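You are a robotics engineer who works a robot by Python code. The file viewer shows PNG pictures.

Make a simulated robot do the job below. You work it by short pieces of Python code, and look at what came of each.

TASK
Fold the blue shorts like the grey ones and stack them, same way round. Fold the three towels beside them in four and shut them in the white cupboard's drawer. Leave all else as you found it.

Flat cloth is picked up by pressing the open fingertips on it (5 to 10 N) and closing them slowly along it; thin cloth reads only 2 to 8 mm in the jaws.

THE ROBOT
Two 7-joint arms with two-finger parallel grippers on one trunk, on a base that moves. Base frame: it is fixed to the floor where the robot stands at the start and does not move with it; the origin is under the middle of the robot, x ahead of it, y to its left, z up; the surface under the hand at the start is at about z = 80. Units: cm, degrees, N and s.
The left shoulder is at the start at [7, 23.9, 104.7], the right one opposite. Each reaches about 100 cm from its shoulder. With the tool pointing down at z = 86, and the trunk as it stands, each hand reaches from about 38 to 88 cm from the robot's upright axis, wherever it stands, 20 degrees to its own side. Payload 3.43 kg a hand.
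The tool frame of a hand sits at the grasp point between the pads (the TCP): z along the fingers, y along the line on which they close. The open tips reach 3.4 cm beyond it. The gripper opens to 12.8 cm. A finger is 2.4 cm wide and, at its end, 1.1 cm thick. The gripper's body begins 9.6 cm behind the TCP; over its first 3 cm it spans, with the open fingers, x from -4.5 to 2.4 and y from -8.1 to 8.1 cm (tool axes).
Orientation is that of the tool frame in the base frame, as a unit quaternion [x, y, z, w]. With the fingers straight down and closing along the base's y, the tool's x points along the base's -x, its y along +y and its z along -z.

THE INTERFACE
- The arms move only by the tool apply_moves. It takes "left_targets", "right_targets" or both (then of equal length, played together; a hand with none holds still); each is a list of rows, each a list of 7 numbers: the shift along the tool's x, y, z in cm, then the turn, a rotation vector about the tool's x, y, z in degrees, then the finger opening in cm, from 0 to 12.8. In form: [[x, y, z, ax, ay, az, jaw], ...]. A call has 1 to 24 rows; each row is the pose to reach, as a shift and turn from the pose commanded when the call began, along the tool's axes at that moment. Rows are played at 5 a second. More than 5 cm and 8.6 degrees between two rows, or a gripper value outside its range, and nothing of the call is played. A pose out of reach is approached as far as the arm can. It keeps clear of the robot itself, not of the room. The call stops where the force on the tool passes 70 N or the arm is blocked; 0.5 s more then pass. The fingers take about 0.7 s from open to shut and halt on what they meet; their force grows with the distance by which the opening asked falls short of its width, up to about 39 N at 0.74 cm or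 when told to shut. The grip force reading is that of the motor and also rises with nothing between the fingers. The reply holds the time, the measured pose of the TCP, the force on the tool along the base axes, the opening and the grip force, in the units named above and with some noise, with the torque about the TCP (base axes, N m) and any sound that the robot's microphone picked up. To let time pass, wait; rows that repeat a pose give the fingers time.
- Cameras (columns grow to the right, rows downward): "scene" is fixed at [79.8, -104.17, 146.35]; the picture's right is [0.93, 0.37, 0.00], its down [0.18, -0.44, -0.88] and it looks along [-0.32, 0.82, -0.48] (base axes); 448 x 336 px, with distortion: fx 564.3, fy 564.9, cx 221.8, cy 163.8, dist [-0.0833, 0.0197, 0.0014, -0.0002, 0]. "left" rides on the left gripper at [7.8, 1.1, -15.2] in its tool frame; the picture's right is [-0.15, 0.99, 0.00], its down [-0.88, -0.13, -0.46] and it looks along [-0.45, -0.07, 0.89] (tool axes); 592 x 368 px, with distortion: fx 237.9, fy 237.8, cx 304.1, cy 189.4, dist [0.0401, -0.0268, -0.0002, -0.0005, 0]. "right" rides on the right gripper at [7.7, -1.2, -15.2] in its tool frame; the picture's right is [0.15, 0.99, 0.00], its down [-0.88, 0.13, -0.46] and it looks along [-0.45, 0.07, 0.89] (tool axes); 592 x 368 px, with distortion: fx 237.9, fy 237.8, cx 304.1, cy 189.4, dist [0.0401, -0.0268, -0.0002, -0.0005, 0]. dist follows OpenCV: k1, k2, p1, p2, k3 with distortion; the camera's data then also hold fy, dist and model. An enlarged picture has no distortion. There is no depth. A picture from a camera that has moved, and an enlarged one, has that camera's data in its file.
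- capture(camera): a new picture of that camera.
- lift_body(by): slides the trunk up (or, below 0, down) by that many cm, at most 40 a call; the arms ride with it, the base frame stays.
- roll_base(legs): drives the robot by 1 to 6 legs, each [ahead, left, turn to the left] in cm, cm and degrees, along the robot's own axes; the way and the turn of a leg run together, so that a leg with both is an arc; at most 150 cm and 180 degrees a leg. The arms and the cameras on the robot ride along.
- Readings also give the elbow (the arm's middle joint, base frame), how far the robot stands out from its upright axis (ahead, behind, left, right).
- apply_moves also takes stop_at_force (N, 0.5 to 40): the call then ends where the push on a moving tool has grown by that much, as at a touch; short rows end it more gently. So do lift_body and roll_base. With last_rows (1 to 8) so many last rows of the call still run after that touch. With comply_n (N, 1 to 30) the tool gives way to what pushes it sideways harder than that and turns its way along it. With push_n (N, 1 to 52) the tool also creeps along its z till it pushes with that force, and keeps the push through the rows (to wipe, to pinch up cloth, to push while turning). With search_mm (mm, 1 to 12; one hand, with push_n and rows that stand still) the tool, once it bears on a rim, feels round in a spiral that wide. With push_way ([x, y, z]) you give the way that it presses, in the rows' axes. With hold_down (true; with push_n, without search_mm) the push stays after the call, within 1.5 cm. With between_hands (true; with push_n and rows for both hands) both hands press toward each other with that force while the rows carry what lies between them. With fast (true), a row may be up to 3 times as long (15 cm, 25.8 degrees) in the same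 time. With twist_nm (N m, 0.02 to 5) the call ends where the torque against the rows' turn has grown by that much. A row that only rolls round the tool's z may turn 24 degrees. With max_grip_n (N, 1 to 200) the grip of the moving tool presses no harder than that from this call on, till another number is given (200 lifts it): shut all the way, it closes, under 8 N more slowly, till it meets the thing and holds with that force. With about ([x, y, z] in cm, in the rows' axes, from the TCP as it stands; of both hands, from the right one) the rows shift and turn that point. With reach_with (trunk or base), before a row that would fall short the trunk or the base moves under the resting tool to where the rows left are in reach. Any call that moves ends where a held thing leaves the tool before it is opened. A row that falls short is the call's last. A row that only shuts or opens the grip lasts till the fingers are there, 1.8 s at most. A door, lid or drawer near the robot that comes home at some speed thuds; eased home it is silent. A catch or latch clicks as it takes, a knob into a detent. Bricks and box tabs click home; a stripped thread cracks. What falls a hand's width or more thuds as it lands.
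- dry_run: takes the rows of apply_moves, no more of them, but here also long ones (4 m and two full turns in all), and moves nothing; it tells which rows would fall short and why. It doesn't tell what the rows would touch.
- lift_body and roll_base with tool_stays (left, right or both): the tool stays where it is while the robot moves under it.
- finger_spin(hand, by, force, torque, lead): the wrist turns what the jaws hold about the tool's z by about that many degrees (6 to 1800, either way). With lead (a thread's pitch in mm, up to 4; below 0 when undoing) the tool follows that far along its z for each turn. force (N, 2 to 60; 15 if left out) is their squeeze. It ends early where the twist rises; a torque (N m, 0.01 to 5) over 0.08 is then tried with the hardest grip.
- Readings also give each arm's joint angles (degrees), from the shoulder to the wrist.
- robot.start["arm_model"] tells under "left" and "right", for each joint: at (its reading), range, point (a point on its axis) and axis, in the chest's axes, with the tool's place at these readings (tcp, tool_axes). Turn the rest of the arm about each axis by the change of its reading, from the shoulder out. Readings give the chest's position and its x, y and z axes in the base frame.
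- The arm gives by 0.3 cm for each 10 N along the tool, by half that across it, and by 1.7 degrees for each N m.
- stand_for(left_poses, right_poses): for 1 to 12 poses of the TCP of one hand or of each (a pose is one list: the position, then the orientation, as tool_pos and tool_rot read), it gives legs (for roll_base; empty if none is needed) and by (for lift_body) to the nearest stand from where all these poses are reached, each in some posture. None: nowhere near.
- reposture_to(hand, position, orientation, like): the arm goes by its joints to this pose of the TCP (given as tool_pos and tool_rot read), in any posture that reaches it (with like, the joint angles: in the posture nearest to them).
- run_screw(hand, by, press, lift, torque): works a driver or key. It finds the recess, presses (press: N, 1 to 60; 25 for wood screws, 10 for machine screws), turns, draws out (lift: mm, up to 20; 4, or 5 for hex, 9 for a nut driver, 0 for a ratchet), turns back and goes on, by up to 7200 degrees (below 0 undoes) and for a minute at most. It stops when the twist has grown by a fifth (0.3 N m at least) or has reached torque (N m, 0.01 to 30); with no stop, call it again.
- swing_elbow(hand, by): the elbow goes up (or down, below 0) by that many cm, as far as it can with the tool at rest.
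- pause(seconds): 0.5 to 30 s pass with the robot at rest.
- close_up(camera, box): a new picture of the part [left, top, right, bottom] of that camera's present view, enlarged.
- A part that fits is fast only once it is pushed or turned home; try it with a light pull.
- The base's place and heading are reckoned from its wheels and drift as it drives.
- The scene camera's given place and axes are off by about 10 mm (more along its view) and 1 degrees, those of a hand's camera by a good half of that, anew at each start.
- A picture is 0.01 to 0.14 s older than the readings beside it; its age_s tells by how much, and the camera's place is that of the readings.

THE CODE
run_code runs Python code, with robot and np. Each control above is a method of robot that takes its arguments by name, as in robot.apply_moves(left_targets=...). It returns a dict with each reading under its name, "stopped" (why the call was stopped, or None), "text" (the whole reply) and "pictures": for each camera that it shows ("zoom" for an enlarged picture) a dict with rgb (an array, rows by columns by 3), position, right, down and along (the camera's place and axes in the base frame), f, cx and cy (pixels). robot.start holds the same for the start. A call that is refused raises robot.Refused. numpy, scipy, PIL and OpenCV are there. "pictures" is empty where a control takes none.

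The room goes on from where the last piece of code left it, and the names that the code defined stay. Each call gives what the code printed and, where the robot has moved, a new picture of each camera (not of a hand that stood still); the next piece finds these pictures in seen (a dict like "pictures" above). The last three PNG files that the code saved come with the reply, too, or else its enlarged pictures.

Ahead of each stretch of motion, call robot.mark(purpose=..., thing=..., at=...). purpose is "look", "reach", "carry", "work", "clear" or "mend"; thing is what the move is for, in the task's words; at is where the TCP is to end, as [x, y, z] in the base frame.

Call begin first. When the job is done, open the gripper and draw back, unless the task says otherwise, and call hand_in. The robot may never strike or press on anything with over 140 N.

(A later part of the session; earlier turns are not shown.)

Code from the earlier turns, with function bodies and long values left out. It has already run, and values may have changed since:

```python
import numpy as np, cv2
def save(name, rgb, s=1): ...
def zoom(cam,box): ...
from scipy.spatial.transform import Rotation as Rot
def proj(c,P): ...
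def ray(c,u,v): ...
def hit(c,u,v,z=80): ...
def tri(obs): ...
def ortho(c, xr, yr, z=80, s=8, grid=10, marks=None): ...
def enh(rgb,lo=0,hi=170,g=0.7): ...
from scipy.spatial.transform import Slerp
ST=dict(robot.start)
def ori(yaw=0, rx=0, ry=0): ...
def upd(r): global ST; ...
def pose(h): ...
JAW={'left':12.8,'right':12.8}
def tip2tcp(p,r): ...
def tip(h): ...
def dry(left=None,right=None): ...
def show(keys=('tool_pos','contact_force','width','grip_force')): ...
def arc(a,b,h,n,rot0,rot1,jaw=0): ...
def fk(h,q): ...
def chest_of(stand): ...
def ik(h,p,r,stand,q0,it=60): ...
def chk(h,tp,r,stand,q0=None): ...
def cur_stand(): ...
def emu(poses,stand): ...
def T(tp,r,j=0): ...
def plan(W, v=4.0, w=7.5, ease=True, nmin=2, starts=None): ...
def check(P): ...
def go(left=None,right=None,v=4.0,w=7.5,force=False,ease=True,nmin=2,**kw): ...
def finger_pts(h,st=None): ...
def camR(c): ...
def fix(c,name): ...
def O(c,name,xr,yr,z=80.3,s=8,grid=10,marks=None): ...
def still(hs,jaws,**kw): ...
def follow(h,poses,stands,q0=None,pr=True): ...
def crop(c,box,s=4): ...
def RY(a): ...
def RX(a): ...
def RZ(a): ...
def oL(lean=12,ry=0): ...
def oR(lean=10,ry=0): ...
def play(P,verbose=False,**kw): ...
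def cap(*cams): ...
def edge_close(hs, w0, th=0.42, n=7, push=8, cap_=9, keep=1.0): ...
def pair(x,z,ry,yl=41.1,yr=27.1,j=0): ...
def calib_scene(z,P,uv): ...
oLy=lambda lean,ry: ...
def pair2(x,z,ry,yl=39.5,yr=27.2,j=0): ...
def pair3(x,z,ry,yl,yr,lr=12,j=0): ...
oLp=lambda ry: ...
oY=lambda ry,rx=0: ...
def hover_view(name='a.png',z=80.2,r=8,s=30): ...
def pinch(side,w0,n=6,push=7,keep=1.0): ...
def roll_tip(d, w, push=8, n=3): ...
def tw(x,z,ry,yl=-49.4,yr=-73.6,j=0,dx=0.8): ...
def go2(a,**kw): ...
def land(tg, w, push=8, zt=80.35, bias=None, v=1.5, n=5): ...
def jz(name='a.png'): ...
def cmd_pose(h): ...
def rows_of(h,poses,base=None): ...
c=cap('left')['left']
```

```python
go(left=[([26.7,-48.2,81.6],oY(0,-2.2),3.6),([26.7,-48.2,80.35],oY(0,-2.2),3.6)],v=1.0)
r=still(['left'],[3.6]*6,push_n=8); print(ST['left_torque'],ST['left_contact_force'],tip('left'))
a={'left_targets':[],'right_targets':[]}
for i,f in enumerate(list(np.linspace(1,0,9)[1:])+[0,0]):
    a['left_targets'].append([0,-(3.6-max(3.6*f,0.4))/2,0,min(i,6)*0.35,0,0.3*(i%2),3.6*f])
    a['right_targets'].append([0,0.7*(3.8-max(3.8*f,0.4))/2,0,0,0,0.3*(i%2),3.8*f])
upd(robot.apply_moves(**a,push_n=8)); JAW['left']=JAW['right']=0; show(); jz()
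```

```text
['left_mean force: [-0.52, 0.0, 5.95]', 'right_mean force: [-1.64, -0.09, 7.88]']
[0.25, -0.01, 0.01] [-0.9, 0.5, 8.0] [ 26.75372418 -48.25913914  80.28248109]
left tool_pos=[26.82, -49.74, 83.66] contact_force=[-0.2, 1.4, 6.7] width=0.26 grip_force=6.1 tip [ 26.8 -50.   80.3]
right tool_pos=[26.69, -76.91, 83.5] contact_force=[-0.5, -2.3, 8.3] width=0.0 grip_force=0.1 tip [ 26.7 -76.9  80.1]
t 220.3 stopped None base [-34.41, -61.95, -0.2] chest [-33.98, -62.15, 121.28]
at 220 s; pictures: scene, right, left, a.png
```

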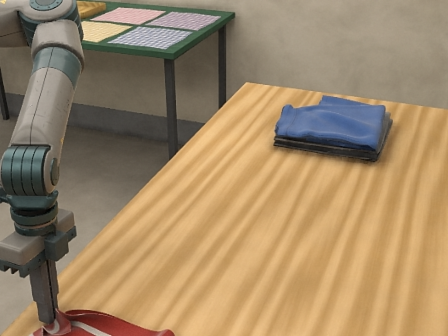

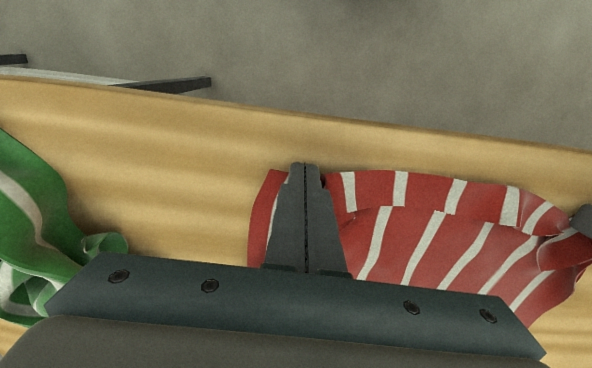

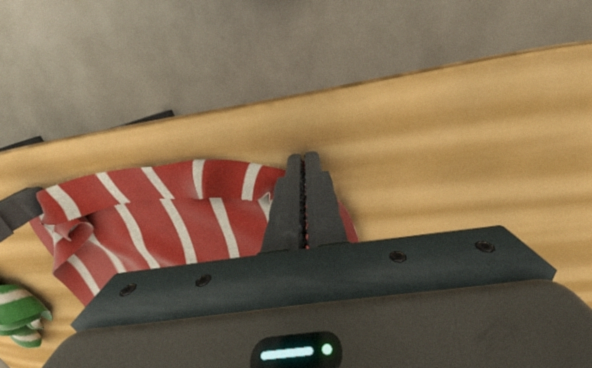

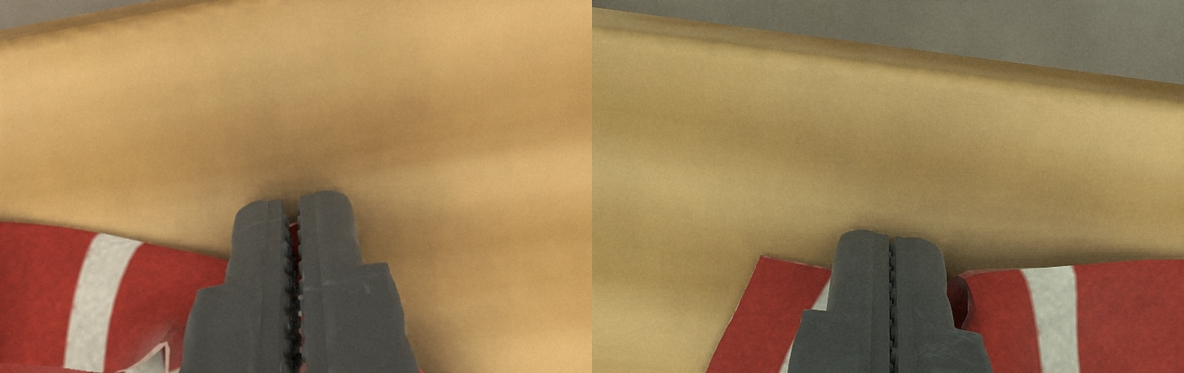

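```python
go(right=[([26.7,-77,81.3],oY(0,0),0.8),([26.9,-77.3,82.5],oY(0,1.5),4.4)],v=1.2); print(ST['right_torque'],ST['right_contact_force'])
c=cap('right')['right']; save('a.png',O(c,'right',(22,36),(-85,-69),z=80.2,s=44,grid=1,marks=finger_pts('right')))
```

```text
[-0.12, -0.08, 0.0] [-0.6, 0.6, -0.9]
at 222 s; pictures: scene, right, a.png
```

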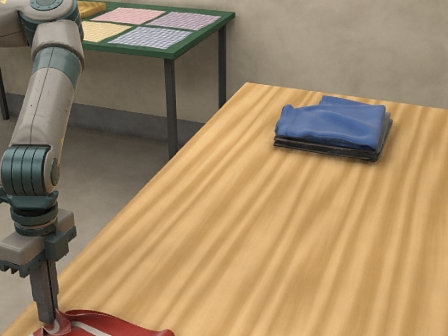

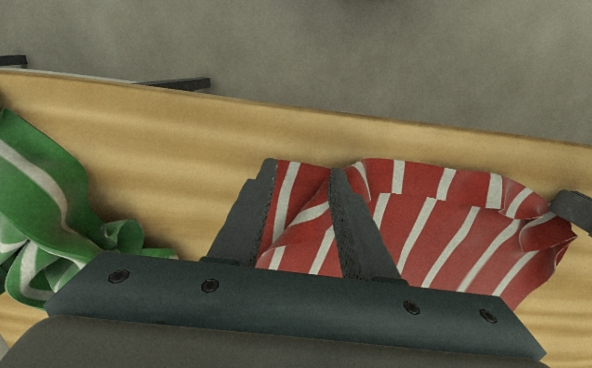

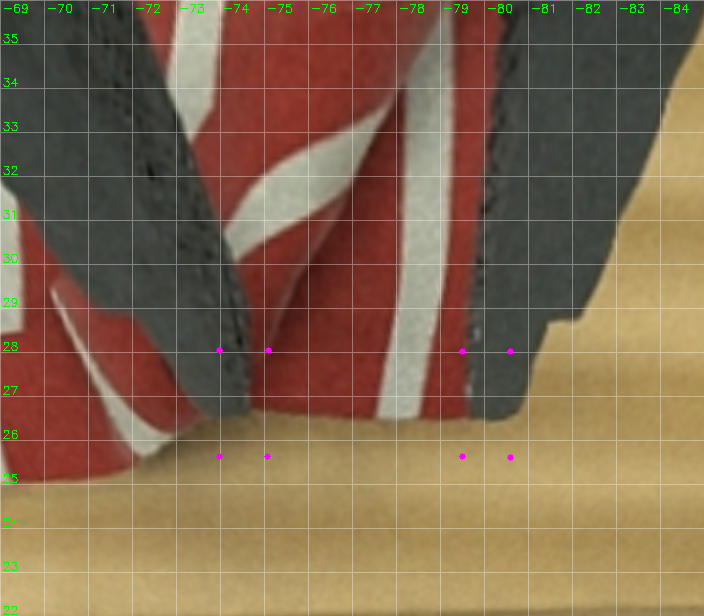

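```python
go(right=[([26.9,-77.2,80.3],oY(0,2.2),4.4)],v=1.0)
r=still(['right'],[4.4]*6,push_n=8); print(ST['right_torque'],ST['right_contact_force'],tip('right'))
for k in range(3):
    if ST['right_torque'][0]>-0.15 or ST['right_contact_force'][2]<4: roll_tip({'right':-0.7 if ST['right_contact_force'][2]>4 else 0},4.4); print(ST['right_torque'],ST['right_contact_force'],tip('right'))
rows=[[0,(4.4-max(4.4*f,0.4))/2,0,-min(i,6)*0.35,0,0.3*(i%2),4.4*f] for i,f in enumerate(list(np.linspace(1,0,10)[1:])+[0,0])]
upd(robot.apply_moves(right_targets=rows,push_n=8)); JAW['right']=0; show(); jz()
```

```text
['left_mean force: [-0.12, 1.06, 6.89]', 'right_mean force: [-1.01, -0.39, 6.73]']
[-0.33, -0.17, 0.02] [-1.4, -0.3, 8.0] [ 26.91742273 -77.15449009  80.15207336]
left tool_pos=[26.82, -49.75, 83.66] contact_force=[-0.2, 1.4, 7.0] width=0.26 grip_force=6.5 tip [ 26.8 -50.   80.3]
right tool_pos=[26.98, -75.33, 83.53] contact_force=[-0.4, -2.0, 7.0] width=0.29 grip_force=5.0 tip [ 27.  -75.1  80.1]
t 226.9 stopped None base [-34.41, -61.95, -0.2] chest [-33.96, -62.16, 121.28]
at 227 s; pictures: scene, right, a.png
```

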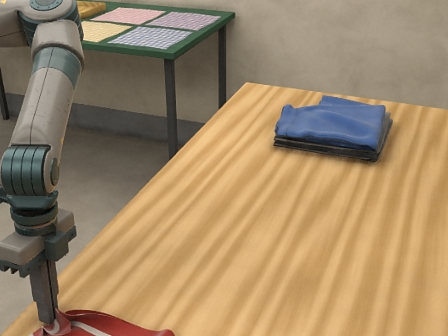

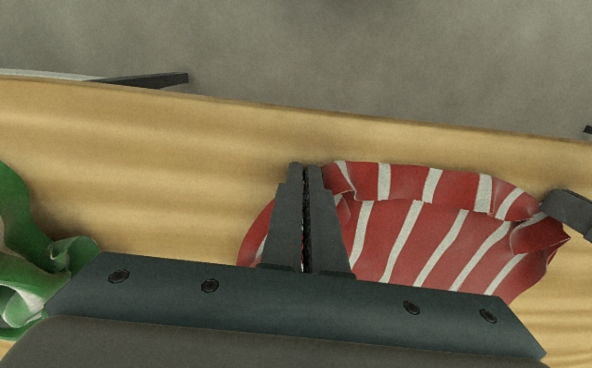

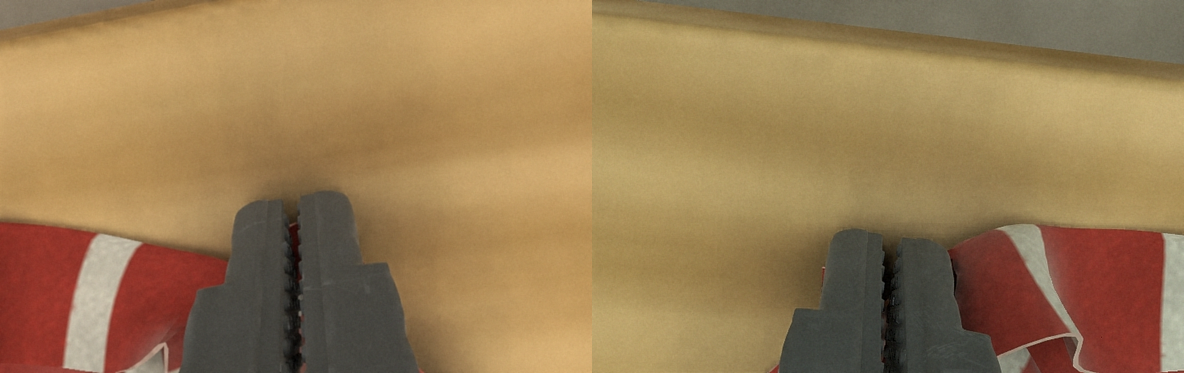

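```python
robot.mark(purpose='work',thing='red towel',at=[27,-50,134])
def tw(x,z,ry,yl,yr,j=0,dx=0): return ([x,yl,z],oY(ry),j),([x+dx,yr,z],oY(ry),j)
Y=(-50,-75.1)
go2([tw(27.5,84,0,*Y),tw(29,92,-6,*Y)],v=3); show()
go2([tw(30,112,-20,*Y),tw(29,131,-30,*Y)],v=4); show()
```

```text
left tool_pos=[28.52, -49.92, 95.25] contact_force=[0.2, -0.3, 1.1] width=0.21 grip_force=4.7 tip [ 28.9 -49.9  91.9]
right tool_pos=[28.62, -75.14, 95.18] contact_force=[-0.5, 0.5, -0.9] width=0.29 grip_force=5.1 tip [ 29.  -75.1  91.8]
t 229.4 stopped None base [-34.41, -61.95, -0.2] chest [-33.82, -62.15, 121.25]
left tool_pos=[27.23, -49.91, 133.99] contact_force=[-0.2, 0.8, 0.3] width=0.21 grip_force=4.7 tip [ 28.9 -49.9 131. ]
right tool_pos=[27.18, -74.91, 133.93] contact_force=[-0.5, 0.0, -1.0] width=0.29 grip_force=5.0 tip [ 28.9 -74.9 131. ]
t 233.3 stopped None base [-34.41, -61.95, -0.2] chest [-33.95, -62.15, 121.41]
at 233 s; pictures: scene, right, left
```

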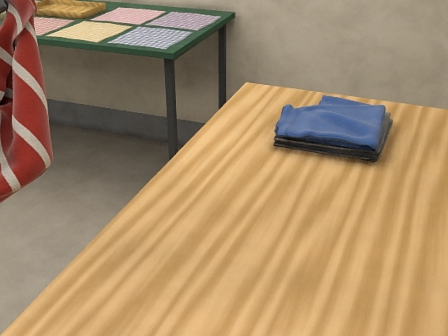

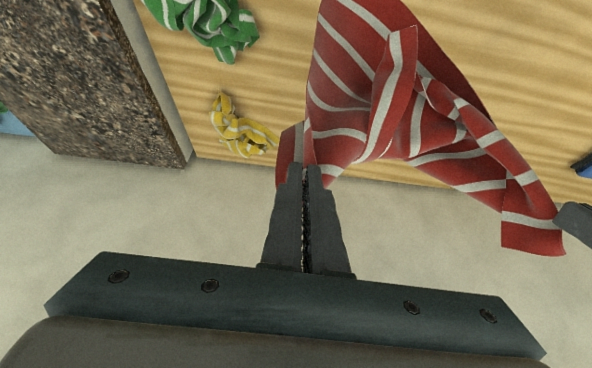

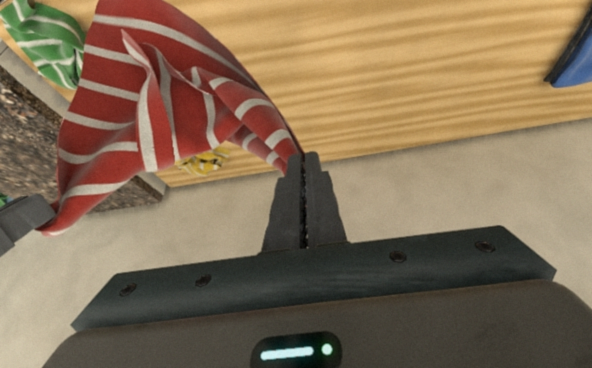

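```python
save('a.png',zoom('right',[250,0,592,270])['rgb'],2); save('b.png',zoom('left',[20,0,340,250])['rgb'],2); save('c.png',zoom('scene',[0,0,120,210])['rgb'],2.5)
```

```text
at 234 s; pictures: a.png, b.png, c.png
```

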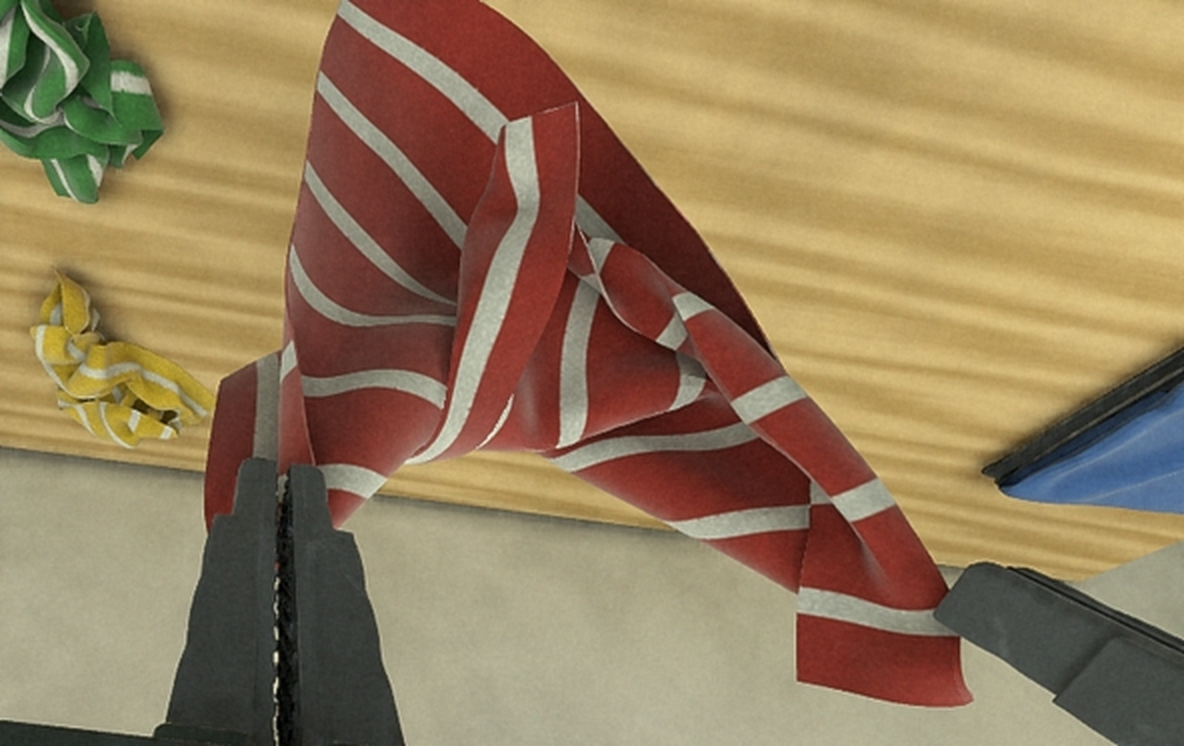

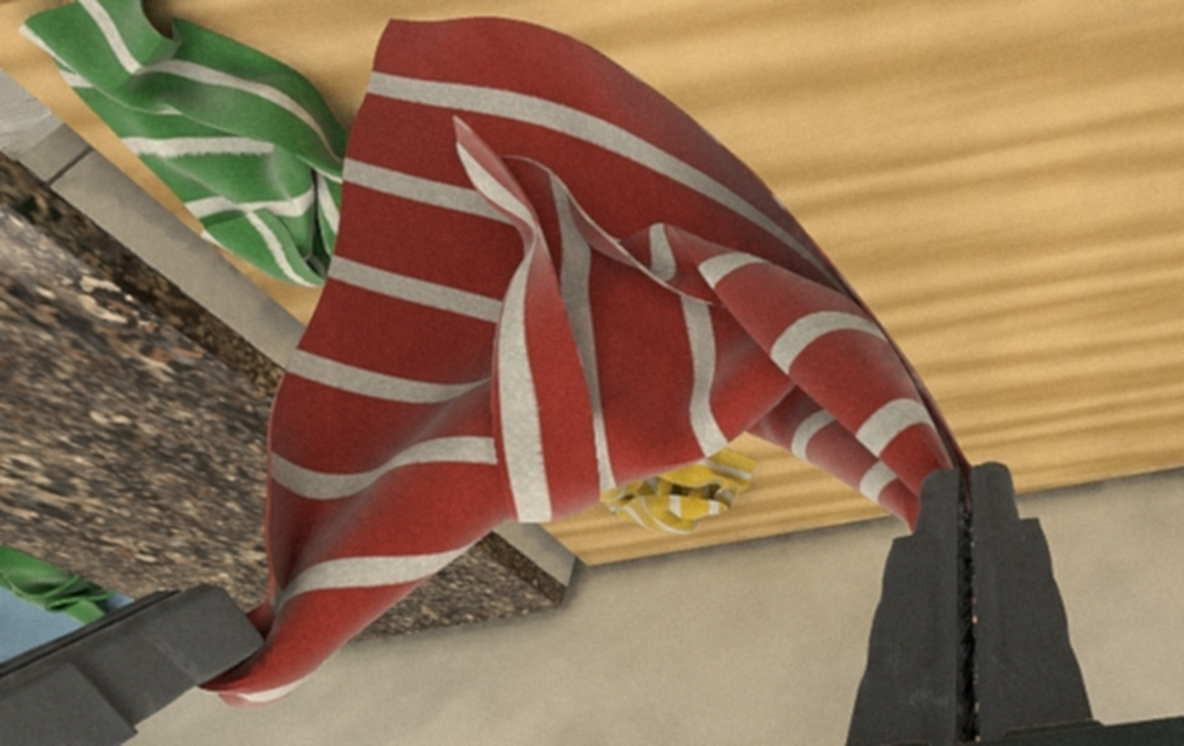

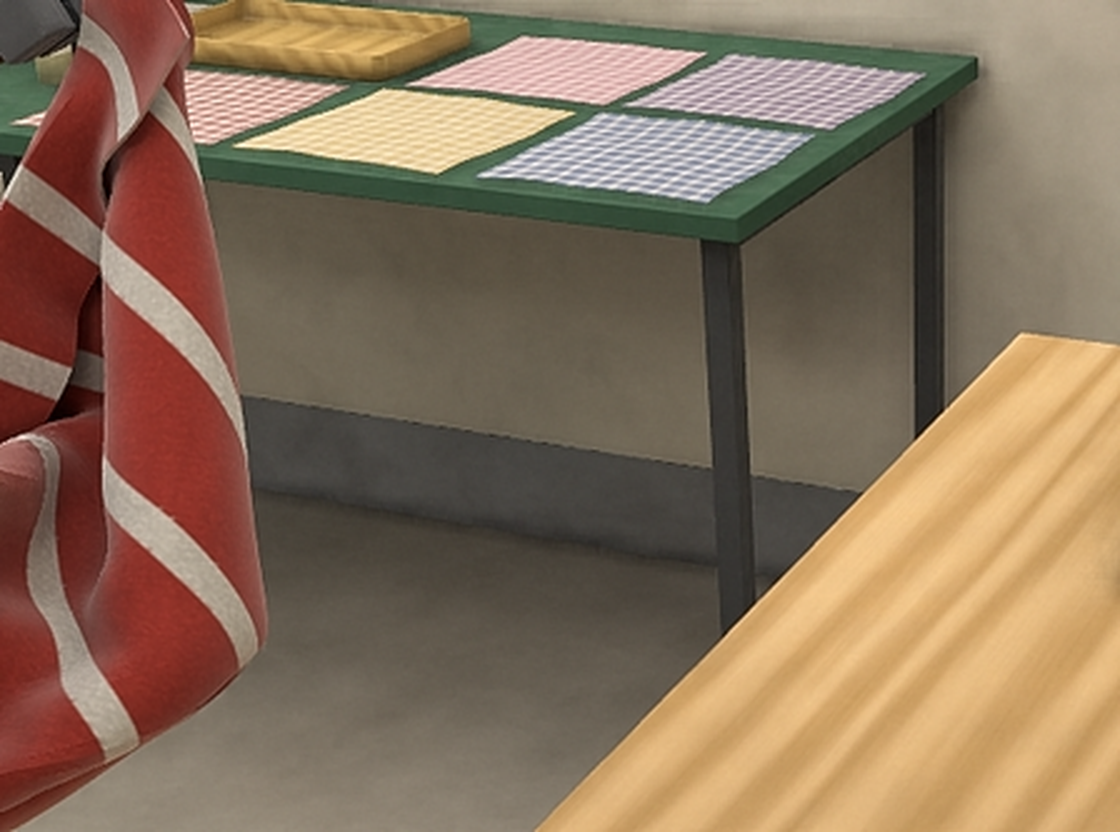

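```python
robot.mark(purpose='mend',thing='red towel',at=[49,-55,146])
r=upd(robot.roll_base(legs=[[22,20,0]]))
r=upd(robot.lift_body(by=13)); show()
tl,tr=tip('left'),tip('right')
go(left=[([51,-33,130],oY(-25,-15),0),([51,-40,112],oY(-20,-35),0)],v=4)
go(left=[([51,-39,112],oY(-20,-36),4),([50,-30,116],oY(-20,-45),5)],v=3); show()
upd(robot.pause(seconds=1.5))
```

```text
left tool_pos=[49.02, -30.07, 146.99] contact_force=[-0.4, 0.6, -0.2] width=0.21 grip_force=4.5 tip [ 50.7 -30.1 144. ]
right tool_pos=[49.01, -55.17, 146.82] contact_force=[-1.0, 0.2, -1.2] width=0.29 grip_force=4.8 tip [ 50.7 -55.2 143.9]
t 238.7 stopped None base [-12.42, -42.27, -0.0] chest [-12.1, -42.34, 134.42]
left tool_pos=[49.12, -27.6, 118.27] contact_force=[0.1, -2.1, 0.7] width=4.81 grip_force=0.1 tip [ 49.9 -30.  116. ]
right tool_pos=[48.98, -55.06, 146.94] contact_force=[-0.6, 0.2, -0.8] width=0.29 grip_force=5.6 tip [ 50.7 -55.1 144. ]
t 244.5 stopped None base [-12.42, -42.27, -0.0] chest [-12.1, -42.25, 134.46]
at 246 s; pictures: scene, right, left
```

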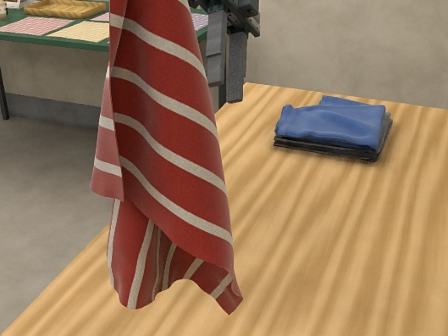

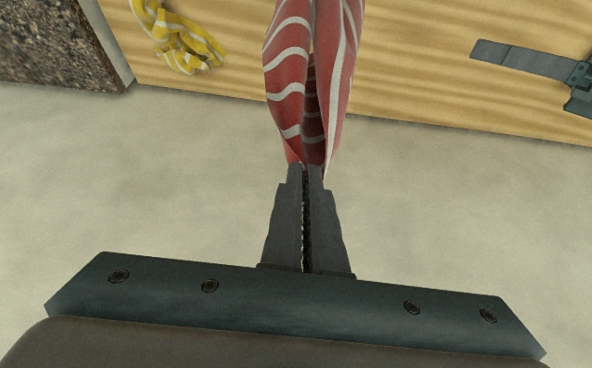

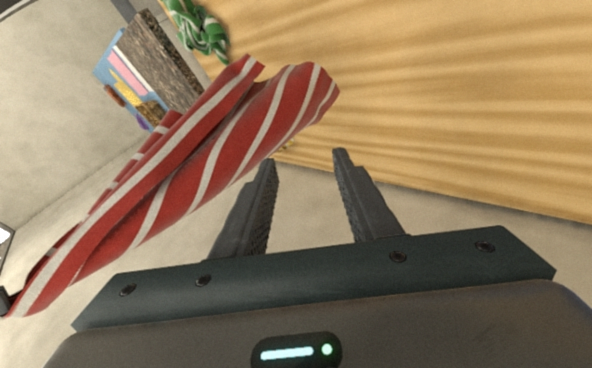

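```python
zs=zoom('scene',[60,100,260,250]); zl=zoom('left',[90,30,350,200]); zr=zoom('right',[230,0,390,180])
save('a.png',zs['rgb'],2); save('b.png',zl['rgb'],2); save('c.png',zr['rgb'],2)
```

```text
at 250 s; pictures: a.png, b.png, c.png
```

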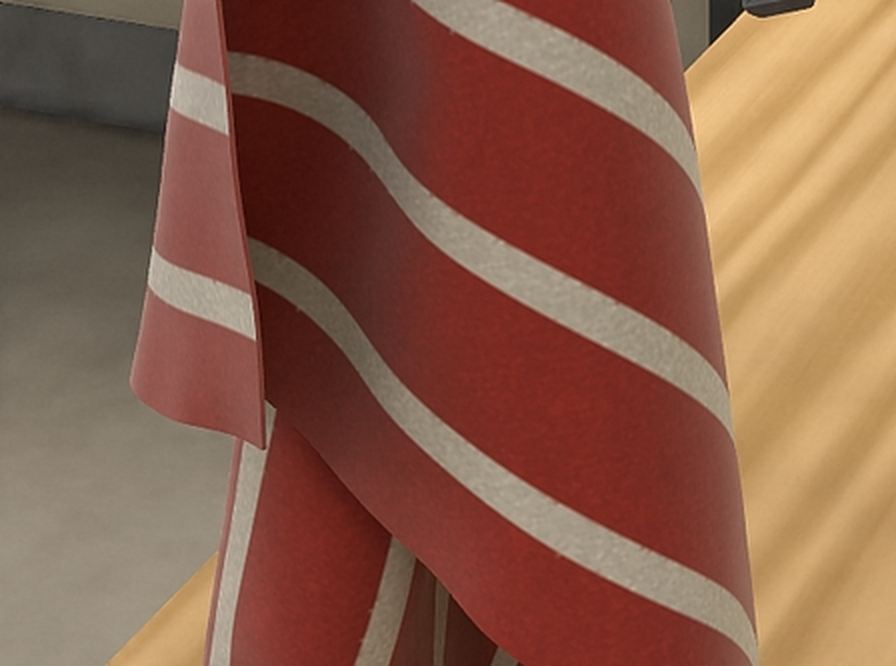

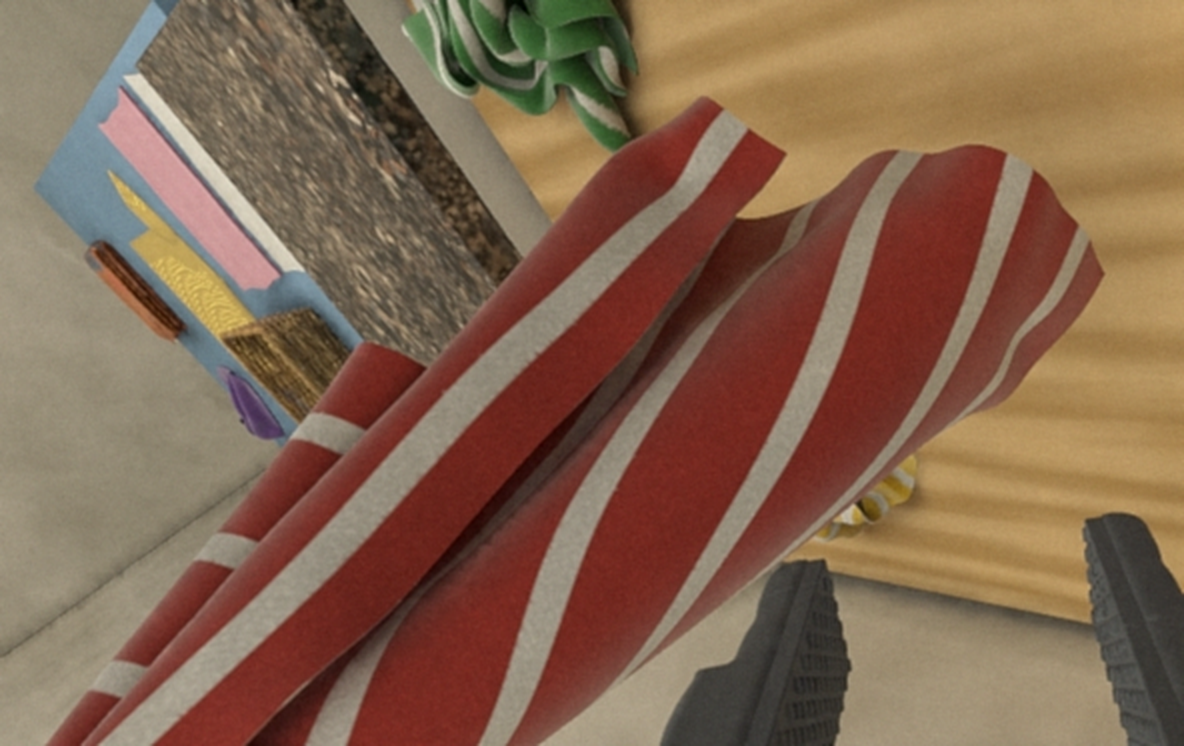

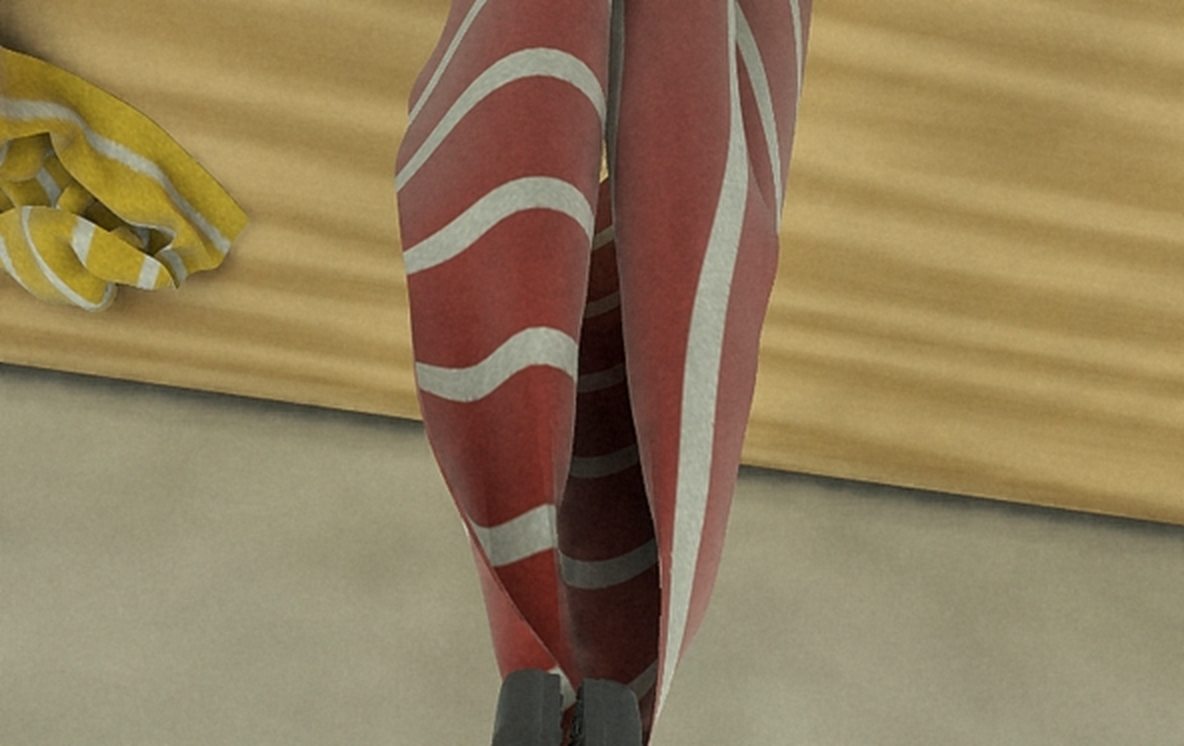

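```python
def aim(az,pitch,up=1):
    # fingers toward azimuth az, pitched down by pitch; closing axis level; camera above (up=1) or below (-1)
    a,p=np.radians(az),np.radians(pitch); f=np.array([np.cos(a)*np.cos(p),np.sin(a)*np.cos(p),-np.sin(p)])
    x=np.array([0,0,1.])-f[2]*f; x=up*x/np.linalg.norm(x); return Rot.from_matrix(np.array([x,np.cross(f,x),f]).T)
print('B now',tri([(fix(zs,'scene'),135/2,390/2),(fix(zl,'left'),362/2,343/2)]))
tr=tip('right'); print(ST['right_joint angles'],ST['left_joint angles'])
ls=Slerp([0,1],Rot.concatenate([pose('left')[1],aim(-60,25,-1)]))
W=dict(left=[(tip('left')+(np.array([44,-40,109])-tip('left'))*k/3,ls(k/3),5) for k in(1,2,3)],right=[(tr,RY(-28)*ori(yaw=-190*k/3),0) for k in(1,2,3)])
P=plan(W,v=3,w=7.8); print(len(P['left']),check(P))
```

```text
B now (array([ 45.62493086, -59.90651894, 114.59954563]), [0.07, 0.07])
[138.6, 29.6, -105.2, 99.8, -75.3, 82.0, -112.7] [92.0, 55.2, -93.2, 111.2, 107.6, -42.0, 39.3]
DRY: right hand would fall short: row 22, 23, 24 (row 22: joint 7 at its end (1 is at the shoulder); short by 0.0 cm and 117.0 degrees; another posture of the arm reaches the last pose; with reach_with the robot looks for a place from which the rows are in reach) of 24
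26 False
at 251 s; pictures: scene
```

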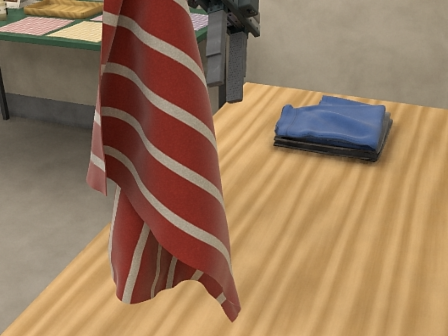

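```python
def rows_of(h,poses,base=None):
    p0,r0=base or cmd_pose(h); out=[]; prev=np.zeros(3)
    for p,r,j in poses:
        v=(r0.inv()*r).as_rotvec(); a=np.linalg.norm(v)
        if a>1e-6:
            alt=v*(1-2*np.pi/a)
            if np.linalg.norm(alt-prev)<np.linalg.norm(v-prev): v=alt
        prev=v
        out.append([*map(float,r0.inv().apply(np.array(p,float)-p0)),*map(float,np.degrees(v)),float(np.clip(j,0,12.8))])
    return out
W=dict(left=[(tip('left')+(np.array([44,-37,108])-tip('left'))*k/3,ls(k/3),5) for k in(1,2,3)]+[([44,-37,104],aim(-60,25,-1),5)],right=[(tr,RY(-28)*ori(yaw=-185*k/3),0) for k in(1,2,3)]+[(tr-[0,0,11],RY(-22)*ori(yaw=-185),0)])
go(**W,v=2.5,w=7.8); upd(robot.pause(seconds=1.5)); show()
```

```text
left tool_pos=[42.44, -34.38, 105.43] contact_force=[-1.2, -1.4, 1.3] width=4.81 grip_force=0.2 tip [ 44. -37. 104.]
right tool_pos=[49.37, -55.01, 136.2] contact_force=[-0.6, 0.2, -0.6] width=0.29 grip_force=4.7 tip [ 50.6 -55.  133. ]
t 260.8 stopped None base [-12.42, -42.27, -0.0] chest [-12.13, -42.25, 134.39]
at 261 s; pictures: scene, right, left
```

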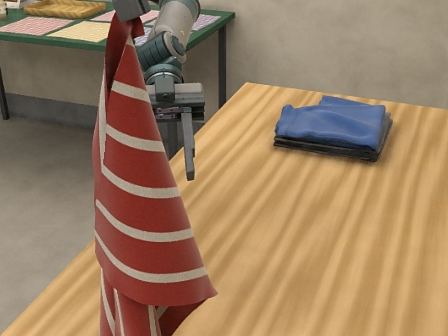

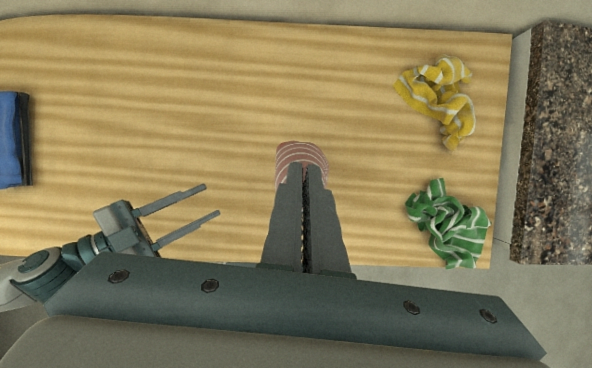

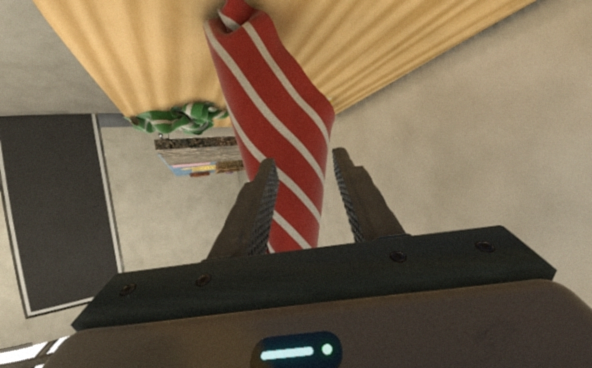

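```python
zs=zoom('scene',[20,0,300,336]); zl=zoom('left',[180,0,380,260]); zr=zoom('right',[255,120,355,200])
save('a.png',zs['rgb'],2.2); save('b.png',np.rot90(zl['rgb'],2),1.8); save('c.png',zr['rgb'],1.5)
```

```text
at 262 s; pictures: a.png, b.png, c.png
```

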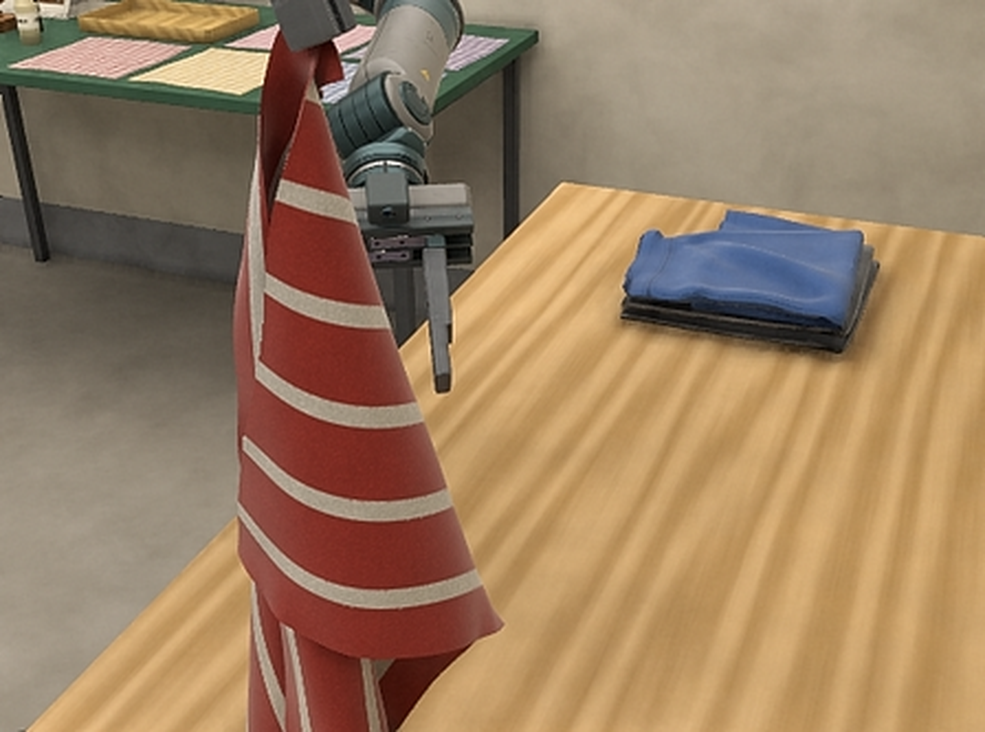

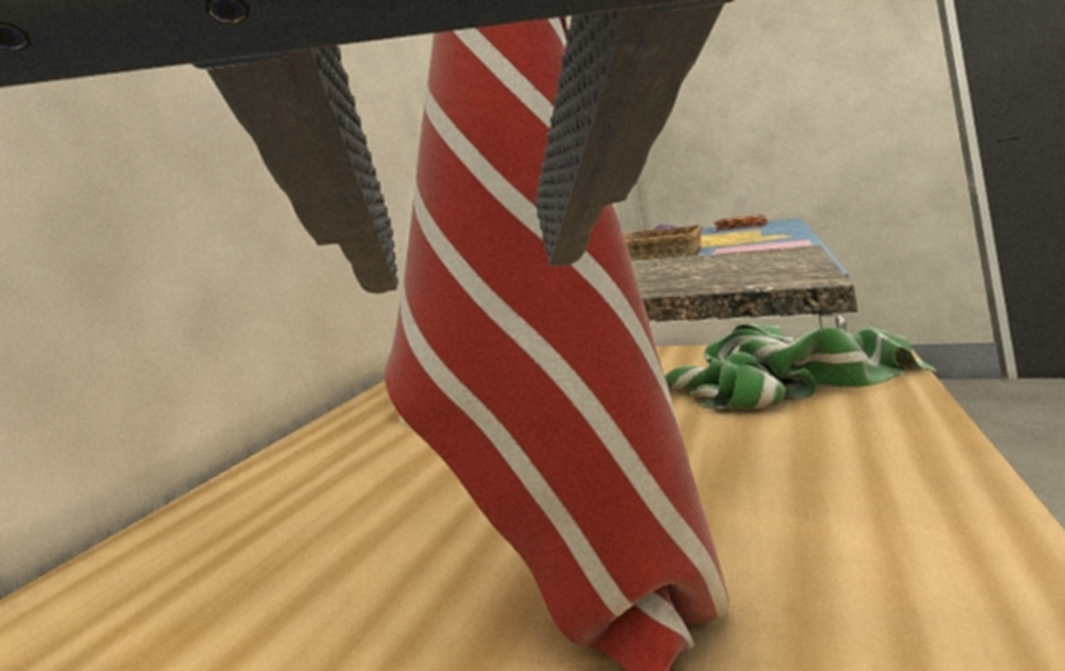

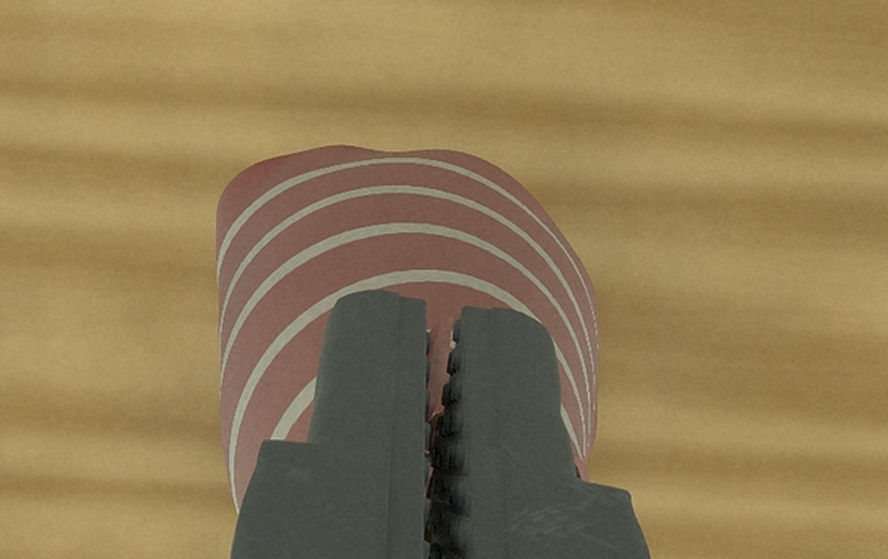

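```python
go(left=[([37,-44,104],aim(-42,25,-1),5),([35,-54,104],aim(-22,22,-1),5)],v=3); show()
zs=zoom('scene',[60,150,200,300]); zl=zoom('left',[200,40,400,240])
save('a.png',zs['rgb'],2.2); save('b.png',np.rot90(zl['rgb'],2),1.8)
```

```text
left tool_pos=[32.11, -52.8, 105.28] contact_force=[-2.5, 0.9, 0.6] width=4.81 grip_force=0.1 tip [ 35. -54. 104.]
right tool_pos=[49.37, -55.19, 136.18] contact_force=[-0.6, 0.5, -0.8] width=0.29 grip_force=5.1 tip [ 50.6 -55.2 133. ]
t 265.5 stopped None base [-12.42, -42.27, -0.0] chest [-12.18, -42.43, 134.41]
at 266 s; pictures: scene, left, a.png, b.png
```

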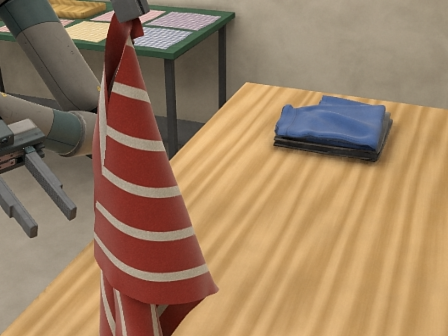

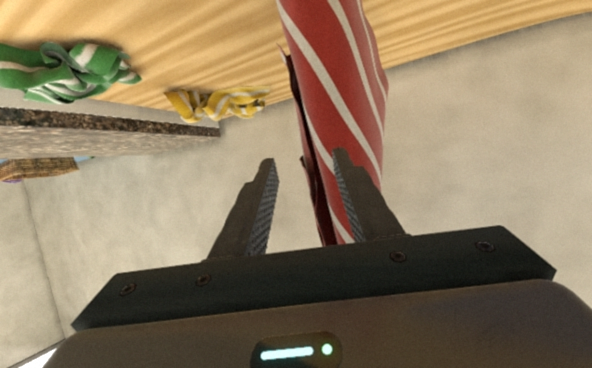

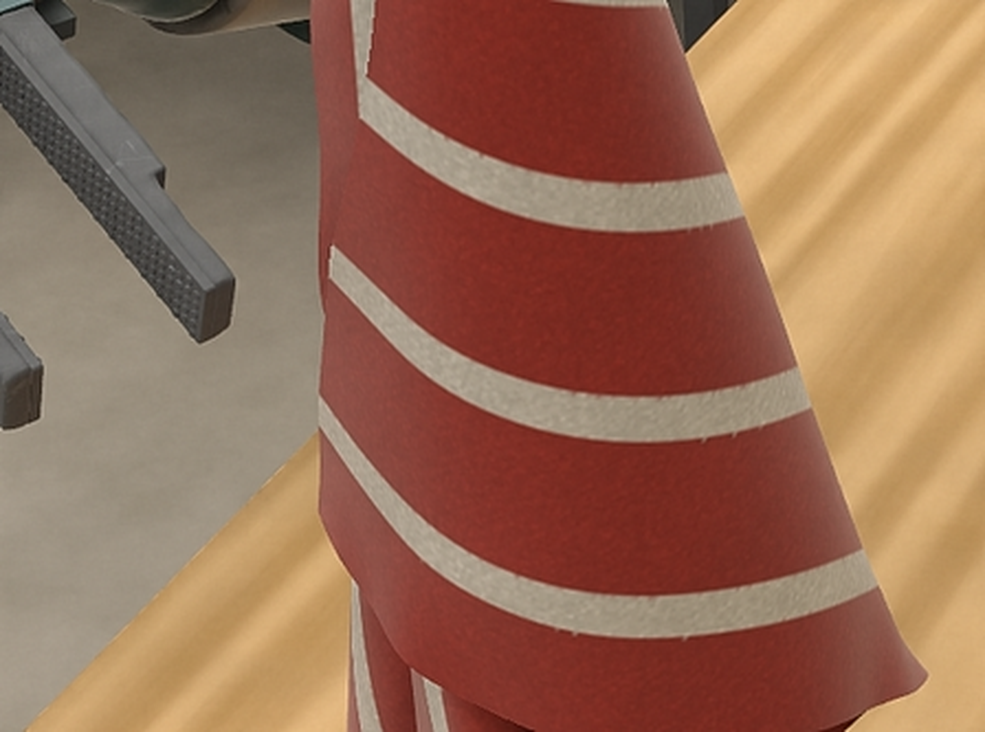

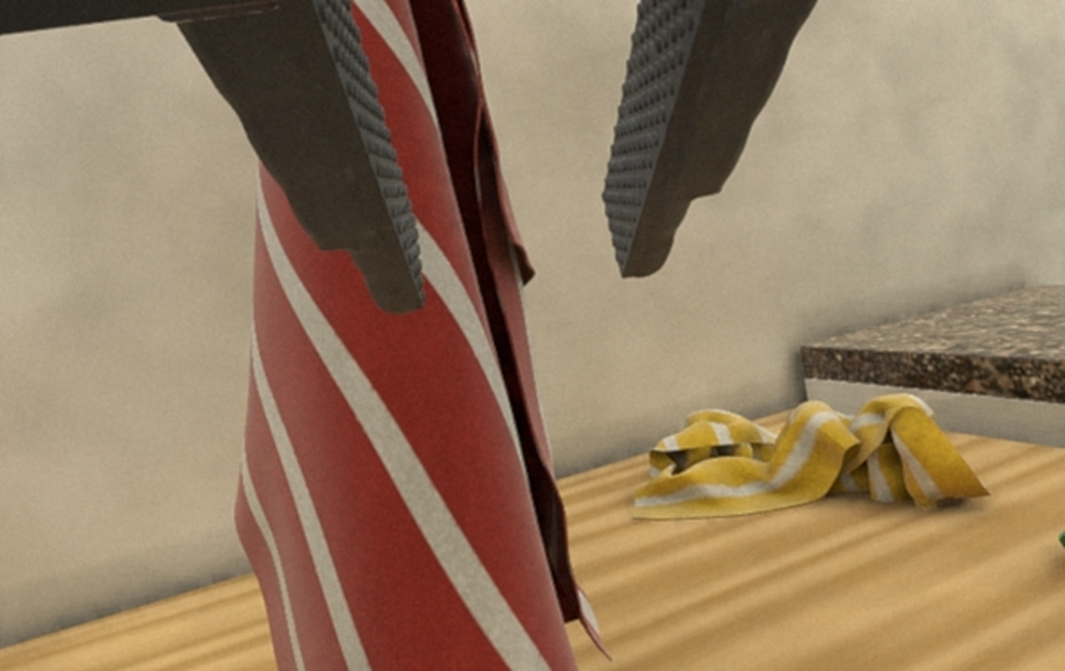

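```python
def unrot(z,u,v,s): H,W_=z['rgb'].shape[:2]; return W_-1-u/s,H-1-v/s
# refresh the scene correction with the left fingertips
fp=finger_pts('left'); print((proj(fix(zs,'scene'),fp)*2.2).round(0))
zlf=fix(zl,'left'); zsf=fix(zs,'scene')
print('B',tri([(zsf,320/2.2,515/2.2),(zlf,*unrot(zl,530,278,1.8))]))
z2=zoom('left',[270,110,360,230]); save('b.png',np.rot90(enh(z2['rgb'],0,160,0.6),2),2)
z3=zoom('scene',[75,190,150,336]); save('a.png',enh(z3['rgb'],0,170,0.7),2.5)
```

```text
[[ 58. 345.]
 [ 20. 362.]
 [ 53. 400.]
 [ 17. 417.]
 [213. 275.]
 [247. 260.]
 [206. 330.]
 [239. 314.]]
B (array([ 43.38210499, -57.98168138, 102.94079522]), [0.24, 0.24])
at 266 s; pictures: b.png, a.png
```

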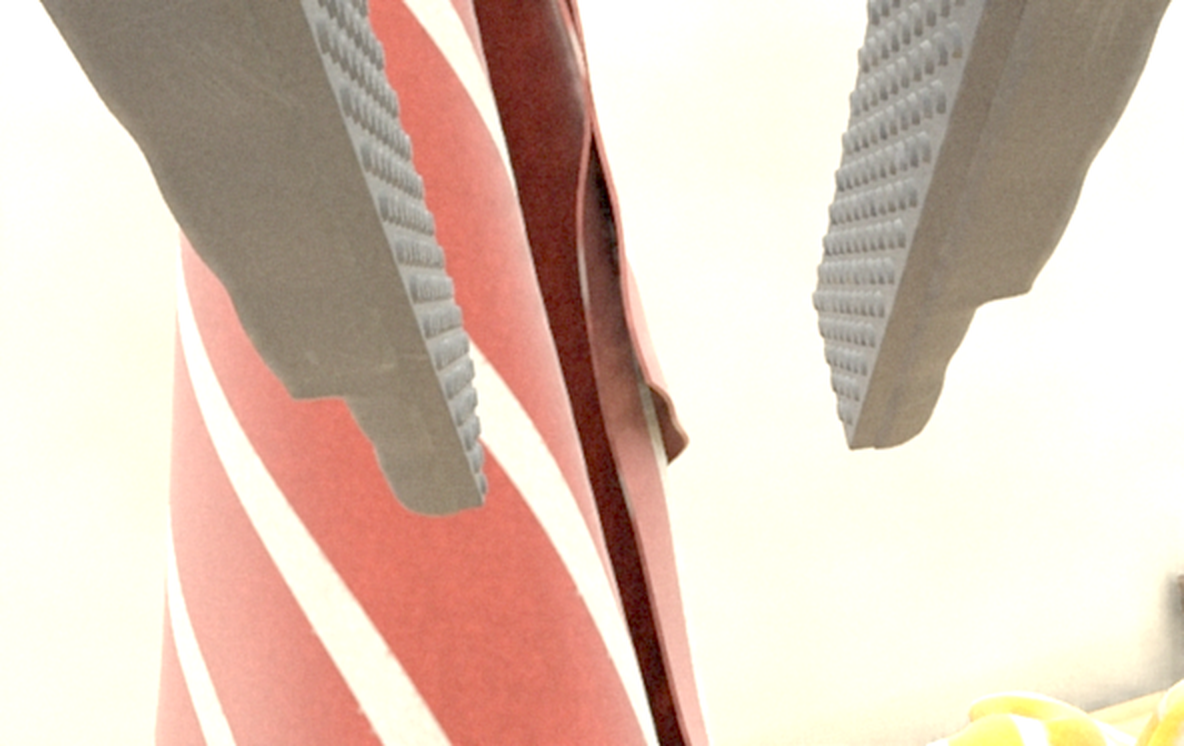

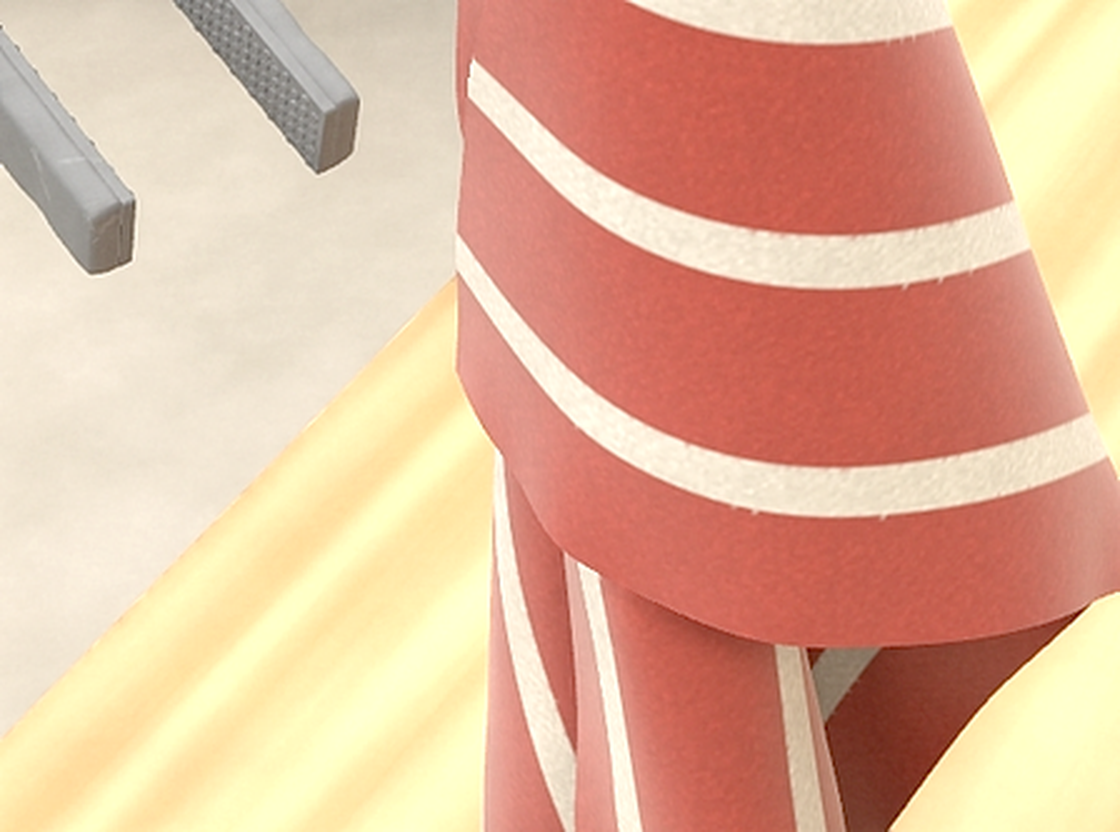

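```python
Rg=aim(-20,15,-1); f=Rg.apply([0,0,1]); yv=Rg.apply([0,1,0]); left_dir=yv*np.sign(yv[1]); print(f,yv)
B=np.array([43.6,-57.9,104.4])
pre=B-2.0*f-left_dir*(1.3-0.4)
go(left=[(pre,Rg,2.6)],v=2); show()
zs=zoom('scene',[40,190,160,280]); zl=zoom('left',[255,105,355,205])
save('a.png',zs['rgb'],2); save('b.png',np.rot90(enh(zl['rgb'],0,200,0.7),2),1.8)
```

```text
[ 0.90767337 -0.33036609 -0.25881905] [ 3.42020143e-01  9.39692621e-01 -2.77555756e-17]
left tool_pos=[38.47, -56.98, 105.73] contact_force=[-1.9, 1.2, 0.2] width=2.52 grip_force=0.2 tip [ 41.6 -58.1 104.8]
right tool_pos=[49.37, -55.21, 136.18] contact_force=[-0.5, 0.4, -0.9] width=0.29 grip_force=4.8 tip [ 50.6 -55.2 133. ]
t 267.6 stopped None base [-12.42, -42.27, -0.0] chest [-12.16, -42.45, 134.49]
at 268 s; pictures: scene, left, a.png, b.png
```

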